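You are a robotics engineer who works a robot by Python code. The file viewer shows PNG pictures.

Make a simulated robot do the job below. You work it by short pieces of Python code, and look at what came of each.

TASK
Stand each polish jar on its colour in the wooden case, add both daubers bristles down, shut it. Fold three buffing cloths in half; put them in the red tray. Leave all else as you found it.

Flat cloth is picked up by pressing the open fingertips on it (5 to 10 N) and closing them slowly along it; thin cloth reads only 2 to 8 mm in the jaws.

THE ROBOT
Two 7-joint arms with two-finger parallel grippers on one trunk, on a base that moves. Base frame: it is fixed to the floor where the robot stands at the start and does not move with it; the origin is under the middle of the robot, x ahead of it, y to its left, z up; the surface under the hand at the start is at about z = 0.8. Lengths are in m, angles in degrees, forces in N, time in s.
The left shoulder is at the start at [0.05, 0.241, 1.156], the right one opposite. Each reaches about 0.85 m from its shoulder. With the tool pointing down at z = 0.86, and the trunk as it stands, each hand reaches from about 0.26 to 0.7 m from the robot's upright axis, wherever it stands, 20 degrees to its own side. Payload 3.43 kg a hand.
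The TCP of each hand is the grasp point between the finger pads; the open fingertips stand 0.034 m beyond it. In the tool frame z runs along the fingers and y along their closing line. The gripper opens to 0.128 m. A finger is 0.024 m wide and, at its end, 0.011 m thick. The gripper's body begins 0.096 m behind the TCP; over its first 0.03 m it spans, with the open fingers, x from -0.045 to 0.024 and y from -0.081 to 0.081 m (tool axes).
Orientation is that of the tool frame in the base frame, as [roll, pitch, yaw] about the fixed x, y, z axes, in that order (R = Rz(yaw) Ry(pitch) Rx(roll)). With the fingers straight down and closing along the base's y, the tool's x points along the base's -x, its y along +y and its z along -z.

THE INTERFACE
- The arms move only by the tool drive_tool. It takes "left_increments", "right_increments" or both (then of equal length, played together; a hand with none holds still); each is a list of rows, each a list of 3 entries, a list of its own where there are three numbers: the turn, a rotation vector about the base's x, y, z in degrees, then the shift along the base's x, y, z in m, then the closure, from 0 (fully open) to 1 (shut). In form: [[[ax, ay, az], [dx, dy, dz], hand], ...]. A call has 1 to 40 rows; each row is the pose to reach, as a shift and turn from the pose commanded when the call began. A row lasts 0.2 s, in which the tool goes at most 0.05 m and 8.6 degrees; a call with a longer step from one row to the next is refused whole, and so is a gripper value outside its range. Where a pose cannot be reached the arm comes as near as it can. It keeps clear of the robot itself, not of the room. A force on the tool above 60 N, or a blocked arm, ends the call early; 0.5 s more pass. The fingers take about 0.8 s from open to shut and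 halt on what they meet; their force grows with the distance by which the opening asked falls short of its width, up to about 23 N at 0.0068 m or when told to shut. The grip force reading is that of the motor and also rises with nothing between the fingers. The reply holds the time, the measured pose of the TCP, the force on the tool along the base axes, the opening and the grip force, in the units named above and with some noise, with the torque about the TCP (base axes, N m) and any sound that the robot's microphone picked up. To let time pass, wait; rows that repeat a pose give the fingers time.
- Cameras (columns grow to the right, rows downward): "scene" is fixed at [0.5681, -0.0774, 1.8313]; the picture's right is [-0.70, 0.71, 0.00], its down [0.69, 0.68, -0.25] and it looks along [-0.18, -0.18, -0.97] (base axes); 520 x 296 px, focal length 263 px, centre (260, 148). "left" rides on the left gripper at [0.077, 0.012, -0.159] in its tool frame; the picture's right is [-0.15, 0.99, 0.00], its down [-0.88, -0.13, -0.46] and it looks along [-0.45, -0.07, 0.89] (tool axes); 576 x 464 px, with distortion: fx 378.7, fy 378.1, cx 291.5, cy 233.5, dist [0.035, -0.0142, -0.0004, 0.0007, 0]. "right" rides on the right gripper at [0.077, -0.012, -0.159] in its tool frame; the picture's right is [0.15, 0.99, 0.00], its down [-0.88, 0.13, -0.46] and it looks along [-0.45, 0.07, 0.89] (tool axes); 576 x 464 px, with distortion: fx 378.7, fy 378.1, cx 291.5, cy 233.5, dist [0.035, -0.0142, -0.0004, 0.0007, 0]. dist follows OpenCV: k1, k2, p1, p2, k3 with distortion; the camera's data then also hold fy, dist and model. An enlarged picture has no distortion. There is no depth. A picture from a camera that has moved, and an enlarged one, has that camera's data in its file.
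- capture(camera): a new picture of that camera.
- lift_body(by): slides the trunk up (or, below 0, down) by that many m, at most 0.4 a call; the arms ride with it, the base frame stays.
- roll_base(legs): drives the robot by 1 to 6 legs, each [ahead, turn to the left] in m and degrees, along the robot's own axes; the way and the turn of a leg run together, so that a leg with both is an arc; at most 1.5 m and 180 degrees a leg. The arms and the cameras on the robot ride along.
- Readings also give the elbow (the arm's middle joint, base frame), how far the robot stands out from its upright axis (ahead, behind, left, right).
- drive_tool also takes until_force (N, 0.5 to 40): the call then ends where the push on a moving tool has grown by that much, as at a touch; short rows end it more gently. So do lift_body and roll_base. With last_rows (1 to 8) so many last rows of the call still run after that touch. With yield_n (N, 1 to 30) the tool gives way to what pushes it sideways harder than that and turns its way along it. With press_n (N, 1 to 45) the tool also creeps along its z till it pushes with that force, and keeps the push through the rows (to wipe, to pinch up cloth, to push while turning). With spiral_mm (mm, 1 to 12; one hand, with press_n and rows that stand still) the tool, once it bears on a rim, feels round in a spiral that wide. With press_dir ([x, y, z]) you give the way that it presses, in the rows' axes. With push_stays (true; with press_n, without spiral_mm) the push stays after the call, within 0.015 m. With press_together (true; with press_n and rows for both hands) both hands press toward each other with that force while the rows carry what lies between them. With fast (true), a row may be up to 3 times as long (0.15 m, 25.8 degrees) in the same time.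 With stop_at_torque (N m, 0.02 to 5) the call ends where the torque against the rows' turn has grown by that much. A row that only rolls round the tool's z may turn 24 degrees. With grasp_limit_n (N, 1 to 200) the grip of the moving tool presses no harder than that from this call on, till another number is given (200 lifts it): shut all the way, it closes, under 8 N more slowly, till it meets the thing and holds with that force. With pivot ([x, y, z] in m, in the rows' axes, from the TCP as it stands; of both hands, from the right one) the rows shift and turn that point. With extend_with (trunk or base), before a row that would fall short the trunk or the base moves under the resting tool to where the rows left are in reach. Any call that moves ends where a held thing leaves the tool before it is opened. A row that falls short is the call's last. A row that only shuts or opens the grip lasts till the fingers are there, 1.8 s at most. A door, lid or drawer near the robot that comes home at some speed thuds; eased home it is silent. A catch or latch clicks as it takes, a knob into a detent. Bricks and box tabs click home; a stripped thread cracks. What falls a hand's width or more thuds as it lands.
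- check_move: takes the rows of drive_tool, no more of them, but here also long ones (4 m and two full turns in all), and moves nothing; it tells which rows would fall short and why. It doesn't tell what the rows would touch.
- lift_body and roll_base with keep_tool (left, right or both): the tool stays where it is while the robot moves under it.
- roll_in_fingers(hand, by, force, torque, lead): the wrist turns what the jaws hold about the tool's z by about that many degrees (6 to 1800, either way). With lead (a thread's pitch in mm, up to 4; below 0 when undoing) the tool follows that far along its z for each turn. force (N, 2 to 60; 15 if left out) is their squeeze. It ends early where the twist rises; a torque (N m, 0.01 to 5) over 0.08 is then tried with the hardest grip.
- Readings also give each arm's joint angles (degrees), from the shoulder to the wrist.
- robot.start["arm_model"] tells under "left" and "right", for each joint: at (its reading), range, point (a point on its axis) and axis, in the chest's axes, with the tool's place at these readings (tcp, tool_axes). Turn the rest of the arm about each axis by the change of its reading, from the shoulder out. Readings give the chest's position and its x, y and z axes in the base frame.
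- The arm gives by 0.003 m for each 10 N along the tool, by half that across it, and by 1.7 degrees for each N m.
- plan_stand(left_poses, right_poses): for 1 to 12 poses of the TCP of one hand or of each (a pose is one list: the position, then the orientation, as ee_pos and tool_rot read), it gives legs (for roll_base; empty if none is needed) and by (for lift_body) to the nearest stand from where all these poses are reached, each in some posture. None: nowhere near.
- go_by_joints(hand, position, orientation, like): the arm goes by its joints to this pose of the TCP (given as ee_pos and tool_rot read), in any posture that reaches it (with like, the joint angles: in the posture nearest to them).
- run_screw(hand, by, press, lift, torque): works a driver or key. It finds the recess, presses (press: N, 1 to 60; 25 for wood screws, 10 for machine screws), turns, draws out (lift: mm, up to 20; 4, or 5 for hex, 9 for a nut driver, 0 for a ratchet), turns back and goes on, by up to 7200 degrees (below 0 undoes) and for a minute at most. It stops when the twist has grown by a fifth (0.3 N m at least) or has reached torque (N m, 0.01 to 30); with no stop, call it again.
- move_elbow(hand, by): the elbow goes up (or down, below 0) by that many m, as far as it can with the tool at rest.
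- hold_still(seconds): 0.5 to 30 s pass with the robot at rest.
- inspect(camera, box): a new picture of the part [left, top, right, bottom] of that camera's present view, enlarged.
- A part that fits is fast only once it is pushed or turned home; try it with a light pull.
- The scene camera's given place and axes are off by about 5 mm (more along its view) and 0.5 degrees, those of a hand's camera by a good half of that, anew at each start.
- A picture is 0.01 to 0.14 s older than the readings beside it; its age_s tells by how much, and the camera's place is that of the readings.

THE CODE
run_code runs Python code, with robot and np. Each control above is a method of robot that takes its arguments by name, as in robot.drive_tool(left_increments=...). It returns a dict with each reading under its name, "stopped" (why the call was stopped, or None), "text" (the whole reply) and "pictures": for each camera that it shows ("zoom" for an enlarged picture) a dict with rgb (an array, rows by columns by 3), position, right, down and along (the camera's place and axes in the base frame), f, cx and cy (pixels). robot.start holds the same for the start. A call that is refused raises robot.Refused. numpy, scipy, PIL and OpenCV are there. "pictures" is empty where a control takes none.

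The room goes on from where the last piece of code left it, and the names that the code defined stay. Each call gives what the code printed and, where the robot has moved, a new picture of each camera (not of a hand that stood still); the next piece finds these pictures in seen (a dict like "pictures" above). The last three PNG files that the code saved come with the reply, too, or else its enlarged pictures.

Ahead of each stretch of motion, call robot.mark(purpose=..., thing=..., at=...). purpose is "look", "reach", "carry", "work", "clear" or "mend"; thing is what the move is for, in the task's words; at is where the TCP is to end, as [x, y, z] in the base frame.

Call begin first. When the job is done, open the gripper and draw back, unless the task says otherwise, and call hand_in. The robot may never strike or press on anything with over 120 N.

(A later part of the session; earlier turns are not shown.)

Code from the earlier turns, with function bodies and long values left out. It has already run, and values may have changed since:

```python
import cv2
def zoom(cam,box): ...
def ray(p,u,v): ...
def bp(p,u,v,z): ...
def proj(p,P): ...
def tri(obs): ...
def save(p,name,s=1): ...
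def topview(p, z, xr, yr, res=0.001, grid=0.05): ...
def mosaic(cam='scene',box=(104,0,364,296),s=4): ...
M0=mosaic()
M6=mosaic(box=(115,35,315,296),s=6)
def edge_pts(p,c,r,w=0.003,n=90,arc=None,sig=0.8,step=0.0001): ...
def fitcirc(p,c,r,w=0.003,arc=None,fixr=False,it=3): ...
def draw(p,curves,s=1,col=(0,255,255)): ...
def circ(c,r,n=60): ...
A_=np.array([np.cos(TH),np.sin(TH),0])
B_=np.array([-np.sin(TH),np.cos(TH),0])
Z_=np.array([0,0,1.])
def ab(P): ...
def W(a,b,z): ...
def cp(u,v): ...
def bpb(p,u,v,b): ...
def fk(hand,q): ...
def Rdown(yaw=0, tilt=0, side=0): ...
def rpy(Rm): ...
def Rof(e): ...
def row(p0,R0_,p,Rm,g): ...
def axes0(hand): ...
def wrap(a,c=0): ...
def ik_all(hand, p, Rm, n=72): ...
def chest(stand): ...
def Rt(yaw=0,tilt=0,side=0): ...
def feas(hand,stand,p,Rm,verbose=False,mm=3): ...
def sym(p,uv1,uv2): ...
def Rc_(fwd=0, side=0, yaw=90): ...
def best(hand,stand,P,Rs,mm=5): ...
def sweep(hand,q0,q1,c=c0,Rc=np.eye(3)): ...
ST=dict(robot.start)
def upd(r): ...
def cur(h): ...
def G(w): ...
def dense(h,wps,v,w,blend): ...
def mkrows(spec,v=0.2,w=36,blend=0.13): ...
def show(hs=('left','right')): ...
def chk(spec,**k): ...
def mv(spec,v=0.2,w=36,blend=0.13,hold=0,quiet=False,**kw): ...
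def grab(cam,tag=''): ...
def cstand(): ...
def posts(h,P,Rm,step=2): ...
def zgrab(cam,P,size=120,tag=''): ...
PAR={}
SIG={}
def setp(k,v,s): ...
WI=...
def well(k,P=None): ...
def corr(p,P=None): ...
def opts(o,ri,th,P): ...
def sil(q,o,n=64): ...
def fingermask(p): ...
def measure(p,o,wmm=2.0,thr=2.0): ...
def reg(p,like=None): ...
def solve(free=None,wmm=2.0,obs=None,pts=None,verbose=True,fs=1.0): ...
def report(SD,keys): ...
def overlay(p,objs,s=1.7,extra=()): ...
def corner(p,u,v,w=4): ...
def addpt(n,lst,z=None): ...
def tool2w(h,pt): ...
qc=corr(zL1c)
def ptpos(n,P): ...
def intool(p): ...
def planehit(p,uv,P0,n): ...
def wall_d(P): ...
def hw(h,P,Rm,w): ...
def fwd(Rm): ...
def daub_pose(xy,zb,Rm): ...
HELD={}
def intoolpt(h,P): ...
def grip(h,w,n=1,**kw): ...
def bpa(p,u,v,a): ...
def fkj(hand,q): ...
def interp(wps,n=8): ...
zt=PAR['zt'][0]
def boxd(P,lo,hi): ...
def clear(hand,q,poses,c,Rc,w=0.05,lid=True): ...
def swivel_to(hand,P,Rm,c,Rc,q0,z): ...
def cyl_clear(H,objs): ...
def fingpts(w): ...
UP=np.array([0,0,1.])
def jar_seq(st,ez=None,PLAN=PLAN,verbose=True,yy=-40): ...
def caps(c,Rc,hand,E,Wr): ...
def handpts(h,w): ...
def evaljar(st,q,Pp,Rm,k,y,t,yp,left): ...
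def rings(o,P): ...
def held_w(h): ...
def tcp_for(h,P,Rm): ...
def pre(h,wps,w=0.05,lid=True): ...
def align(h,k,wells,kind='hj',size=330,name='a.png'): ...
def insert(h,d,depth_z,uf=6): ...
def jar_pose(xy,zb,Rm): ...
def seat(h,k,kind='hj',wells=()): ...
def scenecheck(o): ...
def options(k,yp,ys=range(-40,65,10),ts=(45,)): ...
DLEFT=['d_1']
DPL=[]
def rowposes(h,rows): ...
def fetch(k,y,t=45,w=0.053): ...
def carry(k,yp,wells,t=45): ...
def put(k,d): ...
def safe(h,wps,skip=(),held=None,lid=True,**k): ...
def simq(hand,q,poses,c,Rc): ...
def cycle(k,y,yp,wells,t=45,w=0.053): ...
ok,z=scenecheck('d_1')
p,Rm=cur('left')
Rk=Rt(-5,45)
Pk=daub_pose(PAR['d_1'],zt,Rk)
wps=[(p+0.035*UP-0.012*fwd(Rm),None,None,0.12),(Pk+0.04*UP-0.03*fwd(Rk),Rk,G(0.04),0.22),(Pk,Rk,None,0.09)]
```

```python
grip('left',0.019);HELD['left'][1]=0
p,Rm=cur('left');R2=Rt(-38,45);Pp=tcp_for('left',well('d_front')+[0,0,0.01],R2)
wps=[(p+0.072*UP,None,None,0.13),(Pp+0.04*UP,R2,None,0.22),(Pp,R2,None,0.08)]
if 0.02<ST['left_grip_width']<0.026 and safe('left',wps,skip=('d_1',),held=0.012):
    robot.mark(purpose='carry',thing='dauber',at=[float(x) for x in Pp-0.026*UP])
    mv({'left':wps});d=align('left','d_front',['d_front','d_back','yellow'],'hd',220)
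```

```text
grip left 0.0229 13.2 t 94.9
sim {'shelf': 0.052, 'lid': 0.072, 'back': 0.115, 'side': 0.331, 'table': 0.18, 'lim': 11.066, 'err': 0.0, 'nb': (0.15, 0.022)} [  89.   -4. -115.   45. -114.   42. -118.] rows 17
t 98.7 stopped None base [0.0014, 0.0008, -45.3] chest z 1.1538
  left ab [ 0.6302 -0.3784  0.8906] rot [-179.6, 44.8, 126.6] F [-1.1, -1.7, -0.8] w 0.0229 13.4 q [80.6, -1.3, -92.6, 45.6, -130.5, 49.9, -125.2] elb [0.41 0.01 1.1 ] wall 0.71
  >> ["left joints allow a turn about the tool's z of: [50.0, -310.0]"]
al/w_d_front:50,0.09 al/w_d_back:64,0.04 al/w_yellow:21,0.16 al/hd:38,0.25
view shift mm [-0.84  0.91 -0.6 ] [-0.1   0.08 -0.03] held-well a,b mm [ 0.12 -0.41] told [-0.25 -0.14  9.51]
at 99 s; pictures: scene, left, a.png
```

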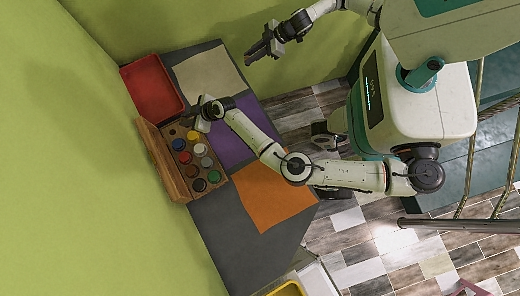

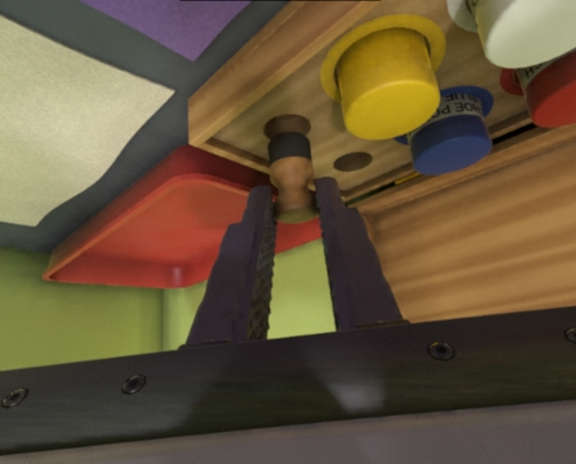

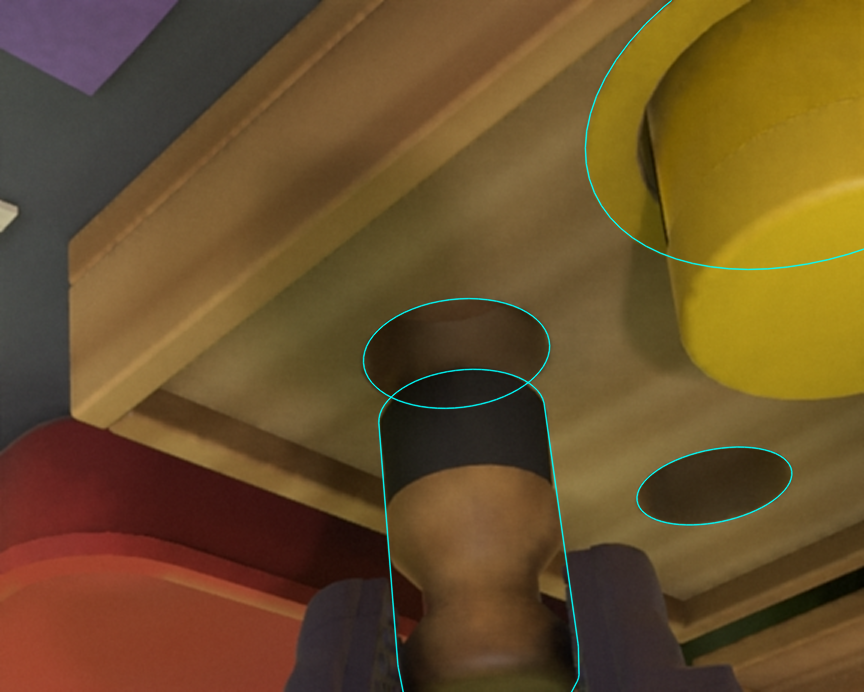

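```python
told=held_w('left')-well('d_front');told[2]=0
e=insert('left',d-0.5*told,zt+0.0065)
if e<0.003:
    robot.mark(purpose='clear',thing='dauber',at=[float(x) for x in cur('left')[0]+[0,0,0.04]])
    grip('left',0.031);DLEFT.remove('d_1');DPL.append('d_front');save(seat('left','d_front','hd'),'c.png')
zH=zgrab('scene',W(0.78,-0.267,0.99),30,'h');save(zH,'a.png',2)
zLid=zgrab('right',W(0.755,-0.38,0.9),150,'lid');save(zLid,'b.png',1.5)
```

```text
insert: stopped None bottom above floor mm 1.1 F [-2.8, -1.6, 1.8] w 0.0229 t 100.2
grip left 0.0308 0.1 t 101.0
seat d_front off mm [ 1.  -0.3] bottom-zt mm 7.2
at 101 s; pictures: scene, left, c.png, a.png, b.png
```

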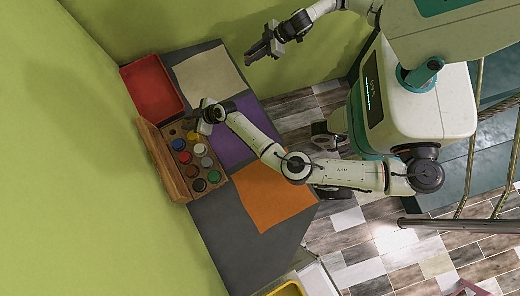

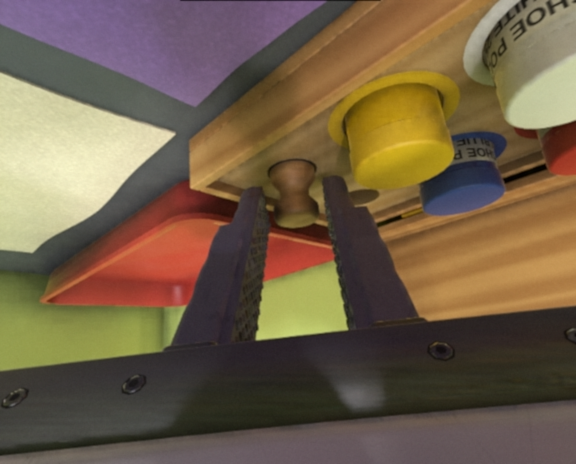

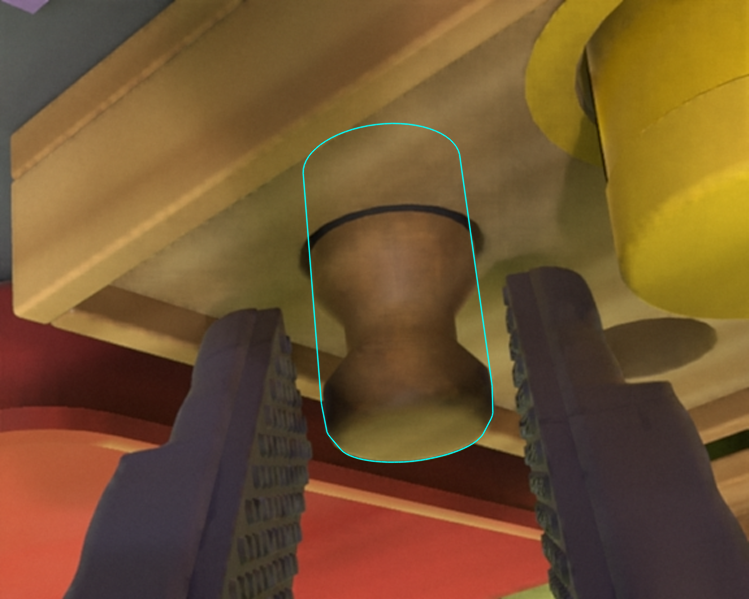

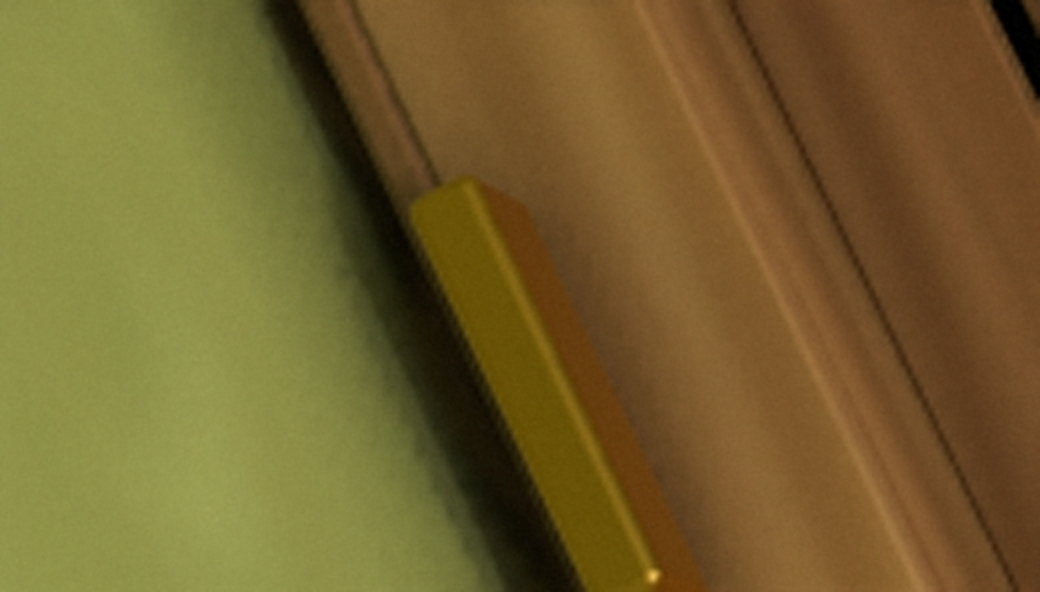

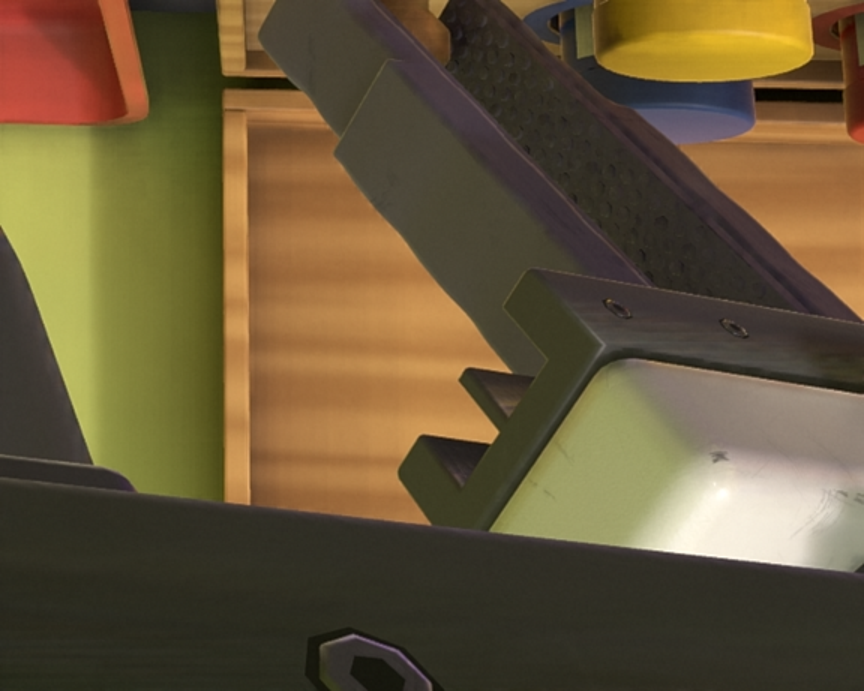

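```python
q6=corr(M6);q0=corr(M0)
tv=topview(q6,zt+0.002,(0.1,0.7),(-0.9,0.1),0.001,None)
def abview(p,z,ar=(0.3,0.82),br=(-0.8,0.2),res=0.001,grid=0.05):
    As=np.arange(ar[1],ar[0],-res);Bs=np.arange(br[1],br[0],-res);Bm,Am=np.meshgrid(Bs,As)
    P=Am[...,None]*A_+Bm[...,None]*B_+z*Z_
    uv=(proj(p,P.reshape(-1,3))-0.5).reshape(Am.shape+(2,)).astype(np.float32)
    im=cv2.remap(p['rgb'],uv[...,0],uv[...,1],cv2.INTER_CUBIC)
    if grid:
        for ga in np.arange(np.ceil(ar[0]/grid)*grid,ar[1],grid):
            r_=int(round((ar[1]-ga)/res));cv2.putText(im,'%.2f'%ga,(2,r_+4),0,0.35,(255,255,255),1)
            for gb in np.arange(np.ceil(br[0]/grid)*grid,br[1],grid): cv2.circle(im,(int(round((br[1]-gb)/res)),r_),1,(255,255,255),-1)
        for gb in np.arange(np.ceil(br[0]/grid)*grid,br[1],grid): cv2.putText(im,'%.2f'%gb,(int(round((br[1]-gb)/res))-16,12),0,0.35,(255,255,255),1)
    return im
save(abview(q0,zt+0.002),'a.png',1.3);save(abview(q6,zt+0.035,(0.58,0.82),(-0.8,-0.4),0.0004,0.02),'b.png')
im=abview(q0,zt+0.002,grid=None);hsv=cv2.cvtColor(im,cv2.COLOR_RGB2HSV).astype(int)
CL={}
for n,(a,b) in dict(orange=(0.46,0.0),purple=(0.46,-0.27),beige=(0.46,-0.545)).items():
    sm=cv2.GaussianBlur(im,(0,0),1.0).astype(float);r0,c0_=int((0.82-a)*1000),int((0.2-b)*1000)
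    ch=sm/(sm.sum(2,keepdims=True)+1);ref=ch[r0,c0_]
    m=(np.linalg.norm(ch-ref,axis=2)<(0.13 if n=='orange' else 0.06))&(sm.sum(2)>(200 if n!='beige' else 270))
    nl,lab=cv2.connectedComponents(cv2.morphologyEx(m.astype(np.uint8),cv2.MORPH_OPEN,np.ones((3,3))));m=lab==lab[r0,c0_]
    rs,cs=np.where(m);CL[n]=np.array([0.82-rs.mean()/1000,0.2-cs.mean()/1000]);print(n,CL[n].round(4),'area',m.sum()/1e6)
    for db in(-0.11,-0.08,-0.04,0,0.04,0.08,0.11):
        col=np.where(m[:,int((0.2-CL[n][1]-db)*1000)])[0];print('   b%+.2f a %.3f..%.3f mid %.4f'%(db,0.82-col.max()/1000,0.82-col.min()/1000,0.82-(col.max()+col.min())/2000))
    rw=np.where(m[int((0.82-CL[n][0])*1000)])[0];print('   b range at mid',0.2-rw.max()/1000,0.2-rw.min()/1000)
```

```text
orange [ 0.4729 -0.0019] area 0.060916
   b-0.11 a 0.340..0.590 mid 0.4650
   b-0.08 a 0.344..0.590 mid 0.4670
   b-0.04 a 0.347..0.595 mid 0.4710
   b+0.00 a 0.348..0.600 mid 0.4740
   b+0.04 a 0.349..0.598 mid 0.4735
   b+0.08 a 0.350..0.595 mid 0.4725
   b+0.11 a 0.379..0.594 mid 0.4865
   b range at mid -0.128 0.125
purple [ 0.4707 -0.2738] area 0.061887
   b-0.11 a 0.340..0.590 mid 0.4650
   b-0.08 a 0.345..0.590 mid 0.4675
   b-0.04 a 0.348..0.593 mid 0.4705
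   b+0.00 a 0.347..0.598 mid 0.4725
   b+0.04 a 0.349..0.597 mid 0.4730
   b+0.08 a 0.350..0.594 mid 0.4720
   b+0.11 a 0.347..0.594 mid 0.4705
   b range at mid -0.40199999999999997 -0.14799999999999996
beige [ 0.4707 -0.5485] area 0.061821
   b-0.11 a 0.340..0.589 mid 0.4645
   b-0.08 a 0.345..0.590 mid 0.4675
   b-0.04 a 0.348..0.595 mid 0.4715
   b+0.00 a 0.348..0.600 mid 0.4740
   b+0.04 a 0.349..0.597 mid 0.4730
   b+0.08 a 0.350..0.595 mid 0.4725
   b+0.11 a 0.347..0.594 mid 0.4705
   b range at mid -0.677 -0.424
at 101 s; pictures: a.png, b.png
```

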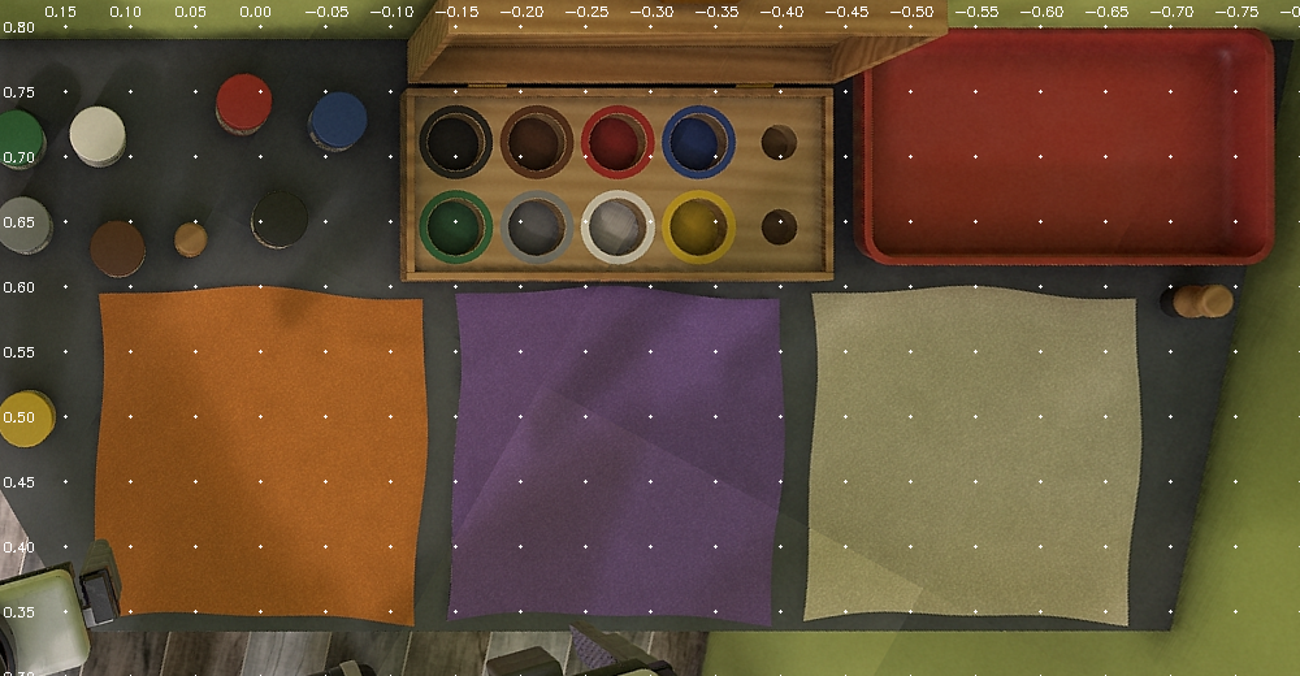

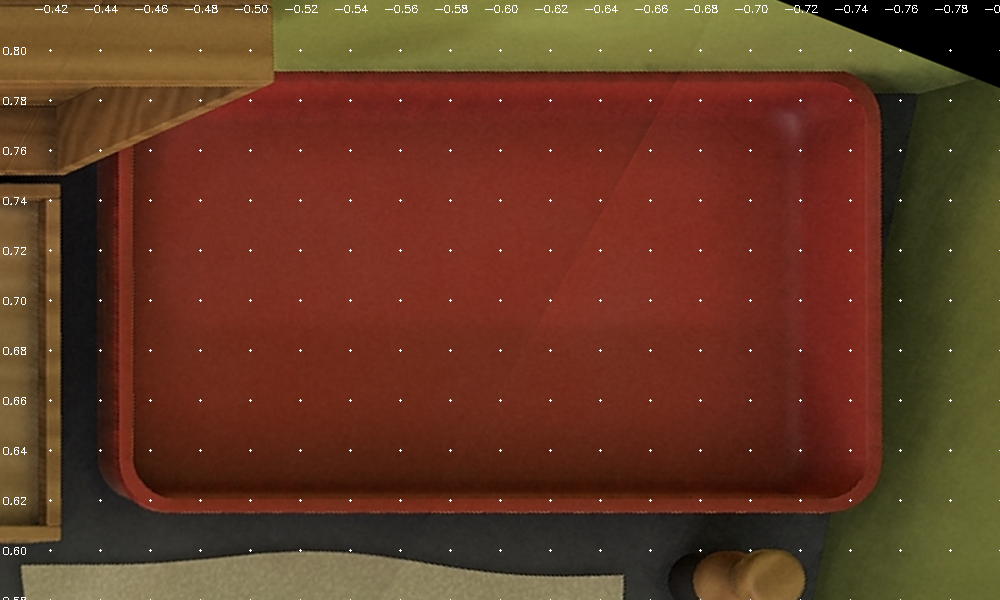

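```python
def tip2tcp(T,Rm): return np.array(T)-0.034*Rm[:,2]
def handballs(h,P,Rm):
    L=[([0,y,z],0.028) for y in(-0.055,-0.027,0,0.027,0.055) for z in(-0.115,-0.145)]+[([-0.025,0,-0.125],0.025),([0.077,0.012 if h=='left' else -0.012,-0.17],0.025),([0,0,-0.19],0.045),([0,0,-0.05],0.03),([0,0,0.01],0.02)]
    return P+np.array([x for x,_ in L])@Rm.T,np.array([r_ for _,r_ in L])
def armarm(oL,pL,oR,pR,c,Rc):
    m=9
    for a,pa,b,pb in zip(oL,pL,oR,pR):
        X1,r1=caps(c,Rc,'left',a[1],a[2]);H1,s1=handballs('left',*pa);X2,r2=caps(c,Rc,'right',b[1],b[2]);H2,s2=handballs('right',*pb)
        X1=np.vstack([X1,H1]);r1=np.r_[r1,s1];X2=np.vstack([X2,H2]);r2=np.r_[r2,s2]
        m=min(m,(np.linalg.norm(X1[:,None]-X2[None],axis=2)-r1[:,None]-r2[None]).min())
    return round(float(m),3)
OFF={'left':0.092,'right':-0.073};AM_={'left':0.472,'right':0.4685}
def clothposes(h,n,side0=0,side1=15):
    ex=3 if h=='left' else 0
    b=CL[n][1]+OFF[h];bt=-0.595+OFF[h]
    R0_=Rc_(0,side0+ex,90);R1=Rc_(15,(side0+side1)/2+ex,90);R2=Rc_(40,side1+ex,90);R3=Rc_(35,side1+ex,90)
    return [(tip2tcp(W(AM_[h],b,zt+0.04),R0_),R0_),(tip2tcp(W(AM_[h],b,zt+0.002),R0_),R0_),(tip2tcp(W(0.48,b,zt+0.16),R0_),R0_),(tip2tcp(W(0.6,bt,zt+0.17),R1),R1),(tip2tcp(W(0.76,bt,zt+0.14),R2),R2),(tip2tcp(W(0.668,bt,zt+0.02),R3),R3),(tip2tcp(W(0.62,bt,zt+0.09),R3),R3)]
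def allposts(h,st,P,Rm,step=3):
    c,Rc=chest(st);r=ik_all(h,Rc.T@(P-c),Rc.T@Rm)
    if r is None: print('   none');return
    q,E,mg,d=r;Ew=E@Rc.T+c;ok=np.where((mg>3)&(q[:,5]>0)&(q[:,1]<90))[0]
    print('   d %.3f'%d,' | '.join('%s w%.2f z%.2f'%(q[i].round(0).astype(int)[[0,1,2,4,5,6]],wall_d(Ew[i])[0],Ew[i][2]) for i in ok[::step] if (q[i][4]<0)))
for st in((0.087,-0.05,-29.6),(0.13,-0.074,-29.6),(0.13,-0.074,-38)):
    print(st)
    for h in('right','left'):
        for n,i in(('orange',1),('purple',1),('beige',1),('beige',4),('beige',5)):
            print(' ',h,n,i,end='');allposts(h,st,*clothposes(h,n,8 if n=='beige' else 0)[i],4)
```

```text
(0.087, -0.05, -29.6)
  right orange 1   d 0.510 [  93  -20 -109  -81   72  153] w0.37 z1.17 | [ 81 -17 -97 -97  84 153] w0.36 z1.11 | [  69  -17  -84 -113   96  150] w0.36 z1.05 | [  56  -19  -72 -130  106  143] w0.38 z1.00
  right purple 1   d 0.469 [ 114    4 -142  -53   47  117] w0.24 z1.27 | [ 105   13 -126  -72   59  125] w0.20 z1.22 | [  92   20 -108  -87   73  128] w0.17 z1.16 | [  78   21  -88 -101   87  127] w0.16 z1.09 | [  63   19  -68 -116  100  122] w0.18 z1.03 | [  51   12  -50 -133  112  114] w0.22 z0.97
  right beige 1   d 0.553 [ 103   22 -142  -59   59   84] w0.15 z1.21 | [  95   29 -121  -79   69   88] w0.13 z1.17 | [ 85  32 -98 -96  78  88] w0.12 z1.13 | [  74   31  -75 -113   88   86] w0.12 z1.08 | [  64   27  -52 -131   96   81] w0.14 z1.04 | [  57   20  -32 -150  102   73] w0.17 z1.01
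  right beige 4   none
  right beige 5   d 0.608 [  85    8 -137  -45   34   70] w0.22 z1.12 | [  83   10 -117  -67   37   73] w0.21 z1.11 | [ 80  11 -97 -88  40  74] w0.21 z1.10 | [  76   11  -76 -107   43   74] w0.21 z1.09 | [  73   10  -56 -125   46   72] w0.22 z1.08 | [  71    8  -36 -143   49   68] w0.22 z1.07 | [  70    5  -16 -160   50   65] w0.23 z1.07
  left orange 1   d 0.239 
  left purple 1   d 0.385 [  47   22  -56 -126  111    7] w0.83 z0.96 | [  63   28  -75 -113   96   16] w0.85 z1.03 | [  81   30  -95 -102   81   20] w0.85 z1.11 | [  99   26 -116  -91   64   22] w0.82 z1.19 | [ 113   16 -133  -79   48   20] w0.78 z1.26
  left beige 1   d 0.590 [  73  -20  -75 -115   79   -5] w0.60 z1.08 | [ 80 -19 -92 -96  72  -3] w0.60 z1.11
  left beige 4   none
  left beige 5   none
(0.13, -0.074, -29.6)
  right orange 1   d 0.483 [  90  -19 -105  -88   75  163] w0.35 z1.15 | [  77  -17  -94 -102   88  161] w0.34 z1.09 | [  63  -17  -83 -118  101  157] w0.35 z1.03
  right purple 1   d 0.424 [ 118    5 -142  -59   43  127] w0.23 z1.29 | [ 107   16 -127  -77   57  135] w0.17 z1.23 | [  93   23 -109  -90   72  137] w0.14 z1.16 | [  77   25  -89 -103   88  135] w0.13 z1.09 | [  61   22  -69 -116  102  130] w0.15 z1.02
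  right beige 1   d 0.505 [ 100   37 -124  -83   66   98] w0.08 z1.19 | [ 86  41 -99 -99  79  98] w0.07 z1.13 | [  70   40  -72 -114   91   94] w0.08 z1.07 | [  56   34  -48 -130  101   87] w0.10 z1.02 | [  48   25  -28 -149  110   77] w0.14 z0.98
  right beige 4   d 0.611 [  92    1 -144  -34   43   69] w0.24 z1.15 | [  91    3 -124  -55   44   70] w0.23 z1.15 | [  90    3 -104  -75   45   71] w0.23 z1.15 | [ 88   3 -84 -95  47  72] w0.23 z1.15 | [  87    3  -64 -115   48   71] w0.23 z1.15 | [  85    2  -44 -134   50   70] w0.24 z1.15 | [  84    1  -24 -153   51   68] w0.24 z1.14
  right beige 5   d 0.560 [  98   20 -140  -75   24  104] w0.15 z1.18 | [  90   26 -119  -95   33  105] w0.12 z1.15 | [  81   29  -97 -110   42  102] w0.12 z1.11 | [  70   28  -74 -123   50   96] w0.12 z1.07 | [  61   24  -52 -137   57   89] w0.14 z1.03 | [  55   18  -32 -150   63   80] w0.17 z1.00
  left orange 1   d 0.198 
  left purple 1   d 0.342 [  47   25  -62 -123  110   17] w0.83 z0.97 | [  66   31  -81 -111   94   25] w0.84 z1.04 | [  85   31 -102 -102   77   30] w0.84 z1.13 | [ 103   24 -121  -93   60   33] w0.81 z1.21 | [ 117   14 -136  -83   42   32] w0.76 z1.28
  left beige 1   d 0.553 [  55  -20  -52 -146   95   -3] w0.60 z1.00 | [  64  -15  -67 -128   88    4] w0.61 z1.03 | [  73  -12  -83 -111   80    9] w0.62 z1.07 | [ 83 -13 -98 -94  70  11] w0.61 z1.12 | [  93  -15 -114  -76   60   10] w0.60 z1.16
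  left beige 4   d 0.611 
  left beige 5   d 0.591 [  67  -19  -69 -159   67   -6] w0.59 z1.05 | [  73  -18  -86 -142   64    0] w0.59 z1.07 | [  80  -18 -103 -126   59    5] w0.59 z1.10
(0.13, -0.074, -38)
  right orange 1   d 0.505 
  right purple 1   d 0.458 [ 118   -7 -142  -48   43  116] w0.25 z1.28 | [ 108    3 -128  -68   55  126] w0.20 z1.24 | [  96   10 -112  -84   69  130] w0.16 z1.18 | [ 82  13 -95 -98  83 130] w0.15 z1.11 | [  68   12  -77 -112   97  126] w0.16 z1.04 | [  54    7  -61 -128  110  119] w0.20 z0.98
  right beige 1   d 0.540 [ 104   16 -140  -62   58   87] w0.14 z1.22 | [  96   22 -120  -80   68   91] w0.11 z1.18 | [ 85  26 -98 -97  79  92] w0.10 z1.13 | [  74   25  -76 -114   89   89] w0.11 z1.08 | [  64   21  -55 -131   98   83] w0.13 z1.04 | [  56   14  -36 -150  105   75] w0.16 z1.00
  right beige 4   none
  right beige 5   d 0.595 [  91    4 -141  -52   28   81] w0.19 z1.15 | [  87    8 -121  -75   33   86] w0.17 z1.13 | [  81   10 -101  -95   39   87] w0.17 z1.11 | [  76   10  -81 -113   45   85] w0.17 z1.08 | [  70    8  -61 -129   50   81] w0.18 z1.06 | [  66    5  -41 -145   54   75] w0.20 z1.04 | [  63    0  -22 -160   57   69] w0.22 z1.03
  left orange 1   d 0.176 
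  left purple 1   d 0.308 [  44   35  -58 -121  108   23] w0.83 z0.97 | [  65   42  -81 -111   92   31] w0.84 z1.06 | [  88   40 -106 -103   75   37] w0.82 z1.14 | [ 108   32 -127  -96   57   40] w0.79 z1.23 | [ 122   20 -143  -88   39   41] w0.74 z1.30
  left beige 1   d 0.521 [  46  -15  -40 -158  103   -5] w0.58 z0.96 | [  55   -7  -55 -140   97    5] w0.60 z0.99 | [  65   -2  -70 -123   88   13] w0.62 z1.03 | [  76    1  -87 -108   78   18] w0.62 z1.08 | [  87    0 -103  -92   66   20] w0.61 z1.14 | [  98   -5 -119  -75   55   19] w0.59 z1.19 | [ 107  -11 -135  -54   44   12] w0.57 z1.23
  left beige 4   d 0.576 [  80   -2  -72 -147   73  -10] w0.61 z1.11 | [  88    0  -90 -130   68   -3] w0.61 z1.15 | [  96   -2 -108 -114   61    1] w0.60 z1.18 | [ 103   -5 -126  -97   53    4] w0.59 z1.21
  left beige 5   d 0.558 [  65   -4  -70 -158   75    1] w0.61 z1.03 | [  74   -2  -87 -143   71    9] w0.61 z1.07 | [  83   -3 -105 -128   64   16] w0.60 z1.11 | [  91   -6 -122 -113   56   22] w0.58 z1.15 | [  98  -12 -138  -98   47   25] w0.56 z1.19
at 101 s; pictures: none, as the robot has not moved
```

```python
c,Rc=cstand();hd=Rc[:,0].copy();hd[2]=0;DS=0.146;cT=c+DS*hd;print('T',ab(cT))
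RR=Rt(-12,45);PRh=tcp_for('right',well('d_back')+[0,0,0.06],RR)-0.015*A_
RL=Rt(-10,45);PLh=W(0.6,-0.165,1.03)
pl,Rl=cur('left');pr,Rr=cur('right')
wL=[(pl+0.04*UP-0.015*fwd(Rl),None,None,0.12),(W(0.54,-0.17,0.98),Rt(-20,45),G(0.06),0.22),(PLh-DS*hd,RL,G(0.075))]
wR=[(pr,None,None),(pr+0.3*(PRh-DS*hd-pr),None,None),(PRh-DS*hd,RR,None)]
rows=mkrows({'left':wL,'right':wR});pL=[(a,b) for a,b,_ in rowposes('left',rows['left_increments'])];pR=[(a,b) for a,b,_ in rowposes('right',rows['right_increments'])]
oL,mL=clear('left',ST['left_joint angles'],pL,c,Rc);oR,mR=clear('right',ST['right_joint angles'],pR,c,Rc)
print(mL,oL[-1][0].round(0),ab(oL[-1][1]).round(2));print(mR,oR[-1][0].round(0),ab(oR[-1][1]).round(2));print('armarm',armarm(oL,pL,oR,pR,c,Rc))
for h,o,P,Rm in(('left',oL,PLh,RL),('right',oR,PRh,RR)):
    o2,m=clear(h,o[-1][0],[(P,Rm)],cT,Rc);print('at T',h,m,ab(o2[-1][1]).round(2))
Pp=tcp_for('right',well('d_back')-[0,0,0.017],RR);o2,m=clear('right',oR[-1][0],interp([(PRh,RR),(Pp,RR)]),cT,Rc);print('place',m,o2[-1][0].round(0))
print(robot.check_move(**rows)['text'])
```

```text
T [ 0.12676119 -0.07242543  1.1538    ]
{'shelf': 0.026, 'lid': 0.075, 'back': 0.118, 'side': 0.333, 'table': 0.19, 'lim': 13.335, 'err': 0.0} [ 110.   33. -100.  131. -117.  100.  -66.] [0.46 0.19 1.24]
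{'shelf': 0.448, 'lid': 0.163, 'back': 0.206, 'side': 0.056, 'table': 0.237, 'lim': 11.997, 'err': 0.0} [  65.   15.  -65.   88. -148.   74. -134.] [ 0.13 -0.43  1.03]
armarm 0.07
at T left {'shelf': 0.078, 'lid': 0.116, 'back': 0.143, 'side': 0.499, 'table': 0.293, 'lim': 13.335, 'err': 0.0} [0.59 0.12 1.24]
at T right {'shelf': 0.507, 'lid': 0.036, 'back': 0.079, 'side': 0.125, 'table': 0.181, 'lim': 16.214, 'err': 0.0} [ 0.26 -0.5   1.03]
place {'shelf': 0.507, 'lid': 0.021, 'back': 0.064, 'side': 0.127, 'table': 0.175, 'lim': 14.947, 'err': 0.0} [  65.   15.  -77.   80. -149.   61. -127.]
every row is in reach
at 101 s; pictures: scene
```

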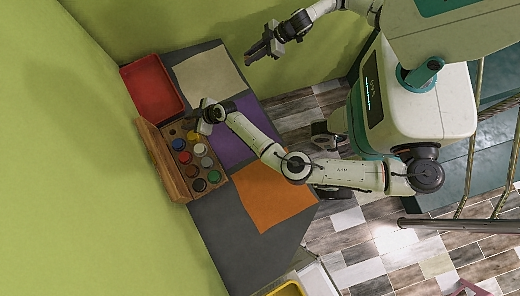

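```python
robot.mark(purpose='carry',thing='dauber',at=[float(x) for x in Pp])
r=mv({'left':wL,'right':wR})
El=np.array(ST['left_elbow']);Er=np.array(ST['right_elbow'])
cl=min(boxd((El+s*hd)[None],[0.545,0.228,1.0],[0.8,0.9,1.14])[0] for s in np.linspace(0,DS,8));print('left elbow to shelf',cl,'right elbow to wall',wall_d(Er+DS*hd))
if cl>0.08 and wall_d(Er+DS*hd)[0]>0.1 and not r['stopped']:
    r=upd(robot.roll_base(legs=[[DS,0.0]]));show();print(r['text'][-250:]);print(ab(ST['chest position']))
    pR6=reg(grab('right','T'));save(overlay(pR6,['w_'+k for k in WI]),'a.png')
```

```text
t 104.3 stopped None base [0.0014, 0.0008, -45.3] chest z 1.1568
  left ab [ 0.474  -0.0926  1.0305] rot [179.8, 45.0, 154.2] F [-2.2, -3.1, -1.8] w 0.0749 0.0 q [103.8, 34.0, -94.5, 130.6, -120.3, 104.1, -68.1] elb [0.47 0.19 1.22] wall 0.90
  right ab [ 0.5478 -0.3124  0.9417] rot [-179.8, 45.2, 152.2] F [-0.9, 2.7, 0.2] w 0.0229 12.5 q [61.4, 13.4, -60.2, 88.5, -151.5, 76.0, -136.5] elb [ 0.13 -0.42  1.02] wall 0.24
  >> ["left joints allow a turn about the tool's z of: [110.0, -240.0]", "right joints allow a turn about the tool's z of: [320.0, -90.0]"]
left elbow to shelf 0.10578138460664385 right elbow to wall [0.19147086]
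t 105.9 stopped None base [0.1074, -0.1036, -45.2] chest z 1.1568
  left ab [ 0.5998 -0.1635  1.0304] rot [179.8, 44.9, 154.2] F [-1.4, -0.9, -0.7] w 0.0749 0.0 q [103.8, 34.0, -94.4, 130.6, -120.2, 104.1, -68.1] elb [0.59 0.12 1.22] wall 0.86
  right ab [ 0.674  -0.3836  0.9414] rot [-180.0, 45.0, 152.6] F [1.1, -1.0, -0.8] w 0.0229 12.5 q [61.4, 13.5, -60.0, 88.4, -150.7, 75.7, -137.2] elb [ 0.26 -0.49  1.02] wall 0.19
avel left (down, up): [-0.328, 0.073]
robot x, y, heading: [0.1074, -0.1036, -45.2]
stands out: [0.67, 0.28, 0.46, 0.36]
chest position: [0.1017, -0.1032, 1.1568]
chest axes: [[0.7027, -0.7115, -0.0003], [0.7115, 0.7027, 0.0], [0.0002, -0.0002, 1.0]]
[ 0.12583172 -0.07182972  1.1568    ]
at 106 s; pictures: scene, right, left, a.png
```

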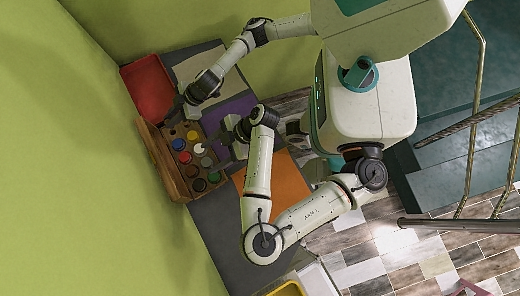

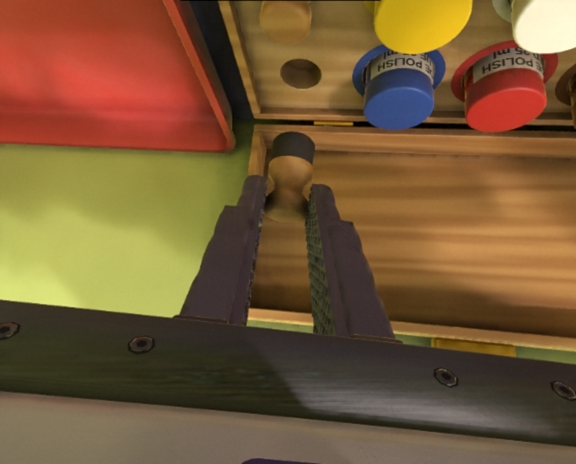

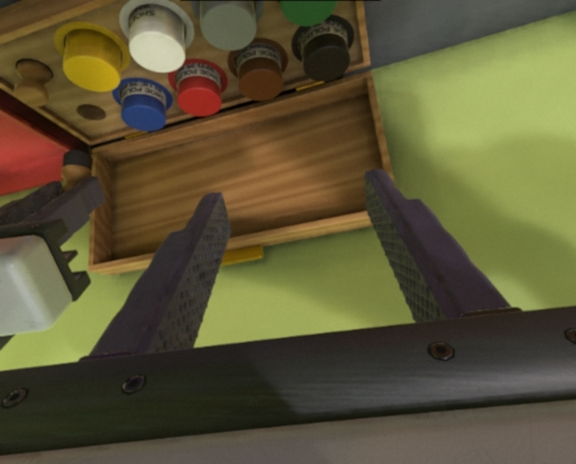

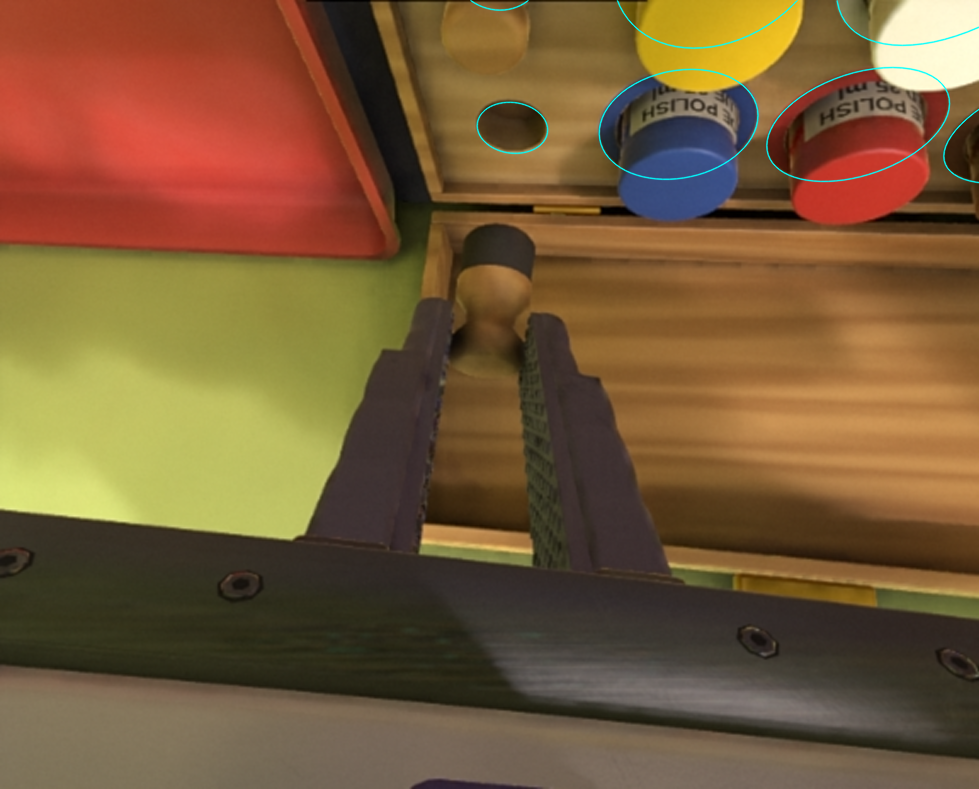

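```python
zT_R=zgrab('right',W(0.775,-0.267,0.985),150,'tabR');zT_L=zgrab('left',W(0.775,-0.267,0.985),110,'tabL');pL6=grab('left','T')
save(zT_L,'b.png',1.5);save(zT_R,'c.png',1.5)
Pp=tcp_for('right',well('d_back')+[0,0,0.01],RR)
wps=[(Pp+0.025*UP,RR,None,0.1),(Pp,RR,None,0.07)]
if safe('right',wps,held=0.012):
    mv({'right':wps});d=align('right','d_back',['d_back','blue'],'hd',220)
```

```text
sim {'shelf': 0.506, 'lid': 0.021, 'back': 0.064, 'side': 0.13, 'table': 0.177, 'lim': 14.908, 'err': 0.0, 'nb': (0.028, 0.019)} [  65.   14.  -72.   81. -149.   65. -131.] rows 5
t 107.3 stopped None base [0.1078, -0.104, -45.2] chest z 1.157
  right ab [ 0.69   -0.386   0.8913] rot [179.9, 45.0, 152.6] F [0.4, 0.1, 1.8] w 0.0229 12.4 q [60.7, 12.9, -66.0, 81.4, -151.8, 66.8, -134.9] elb [ 0.26 -0.48  1.01] wall 0.20
  >> ["right joints allow a turn about the tool's z of: [320.0, -90.0]"]
al/w_d_back:53,0.09 al/w_blue:22,0.12 al/hd:40,0.25
view shift mm [0.34 0.44 1.1 ] [-0.02  0.07 -0.1 ] held-well a,b mm [1.54 0.43] told [ 0.41 -0.09  9.96]
at 107 s; pictures: scene, right, b.png, c.png, a.png
```

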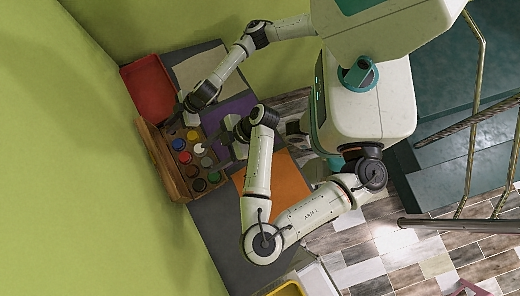

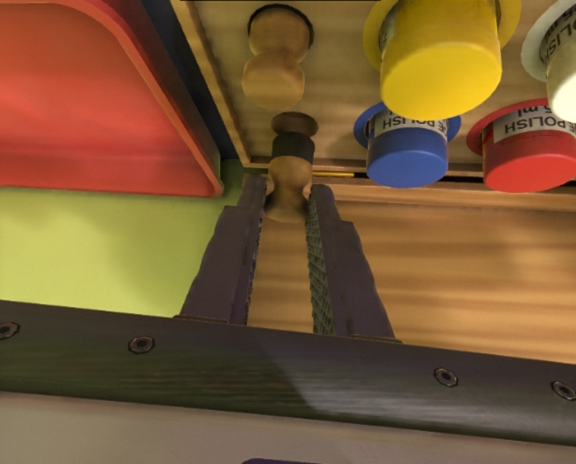

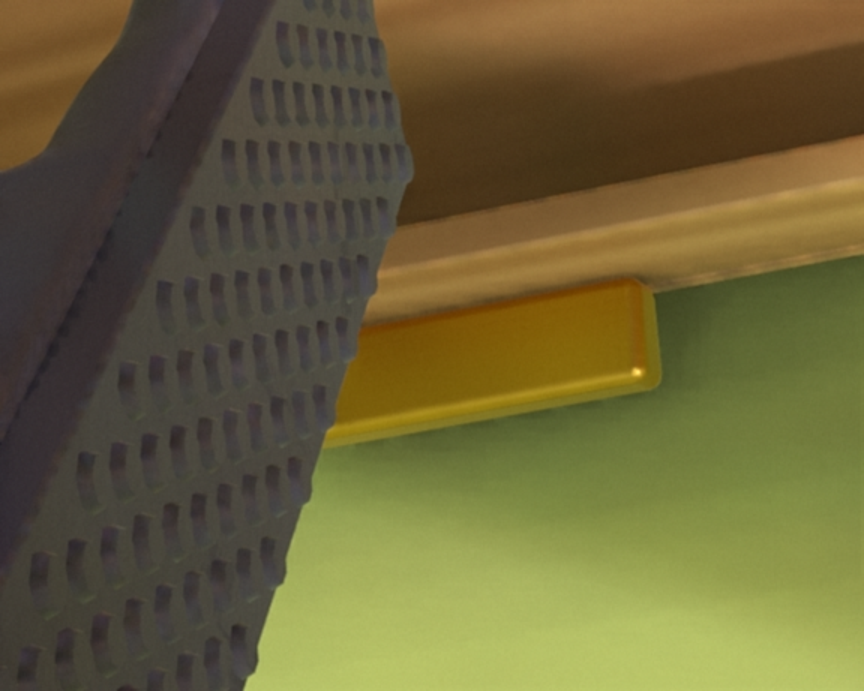

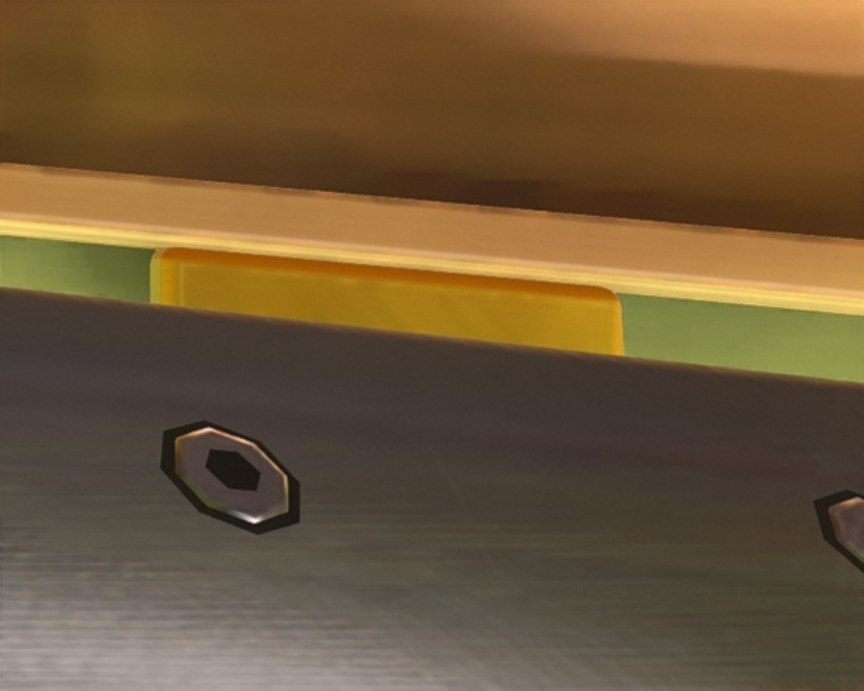

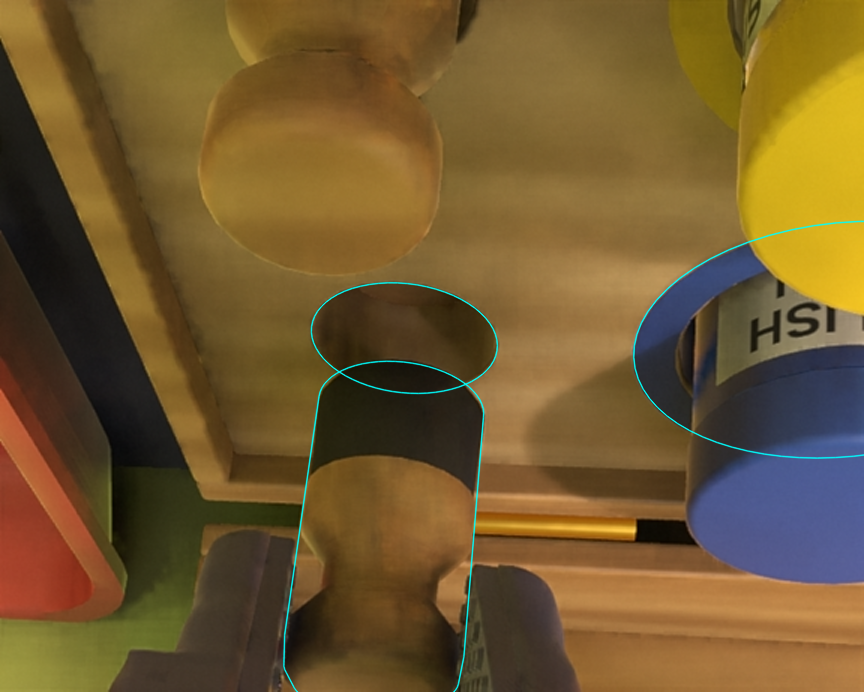

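```python
e=insert('right',d*0.7,zt+0.0065)
if e<0.003:
    robot.mark(purpose='clear',thing='dauber',at=[float(x) for x in cur('right')[0]+[0,0,0.04]])
    grip('right',0.031);DPL.append('d_back');save(seat('right','d_back','hd'),'c.png')
qH=corr(zH);qTL=corr(zT_L);qTR=corr(zT_R)
print('tab top front-left corner',ab(tri([(qH,656/2,576/2),(qTL,638/1.5,373/1.5)])[0]),tri([(qH,656/2,576/2),(qTL,638/1.5,373/1.5)])[1])
Pt=tri([(qH,656/2,576/2),(qTL,638/1.5,373/1.5)])[0]
print('top: fr',ab(bp(qH,474/2,180/2,Pt[2])),'br',ab(bp(qH,408/2,208/2,Pt[2])))
a_t=Pt@A_-0.001
print('base left',ab(bpa(qTL,640/1.5,279/1.5,a_t)),'R cam',ab(bpa(qTR,165/1.5,250/1.5,a_t)),ab(bpa(qTR,620/1.5,292/1.5,a_t)),'scene base right',ab(bpa(qH,527/2,205/2,a_t)))
qL6=corr(pL6);qR6=corr(pR6)
print('lid rim top-left',ab(tri([(q6,*cp(470,908)),(qL6,401,212)])[0]),'top-right',ab(tri([(q6,*cp(93,137)),(qL6,88,271),(qR6,244,319)])[0]))
print('hinge',ab(tri([(qc,484/1.7,649/1.7),(q6,*cp(546,833))])[0]),ab(tri([(qc,312/1.7,668/1.7),(q6,*cp(515,772))])[0]))
```

```text
insert: stopped None bottom above floor mm 0.1 F [-1.3, -1.7, 4.2] w 0.0229 t 108.8
grip right 0.0308 0.0 t 109.6
seat d_back off mm [0.2 0.6] bottom-zt mm 9.2
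tab top front-left corner [ 0.77679529 -0.24400572  0.98846698] [0.00036370745365680494, 0.0003637074536570249]
top: fr [ 0.77618763 -0.29171386  0.98846698] br [ 0.78326198 -0.29232085  0.98846698]
base left [ 0.77579529 -0.2419788   0.97656031] R cam [ 0.77579529 -0.29264101  0.97613384] [ 0.77579529 -0.24331283  0.97610293] scene base right [ 0.77579529 -0.29233951  0.97501615]
lid rim top-left [ 0.75416676 -0.10888057  0.97895262] top-right [ 0.75433293 -0.42104521  0.97857559]
hinge [ 0.74932196 -0.15222676  0.83304306] [ 0.74923847 -0.18031243  0.83311308]
at 110 s; pictures: scene, right, c.png
```

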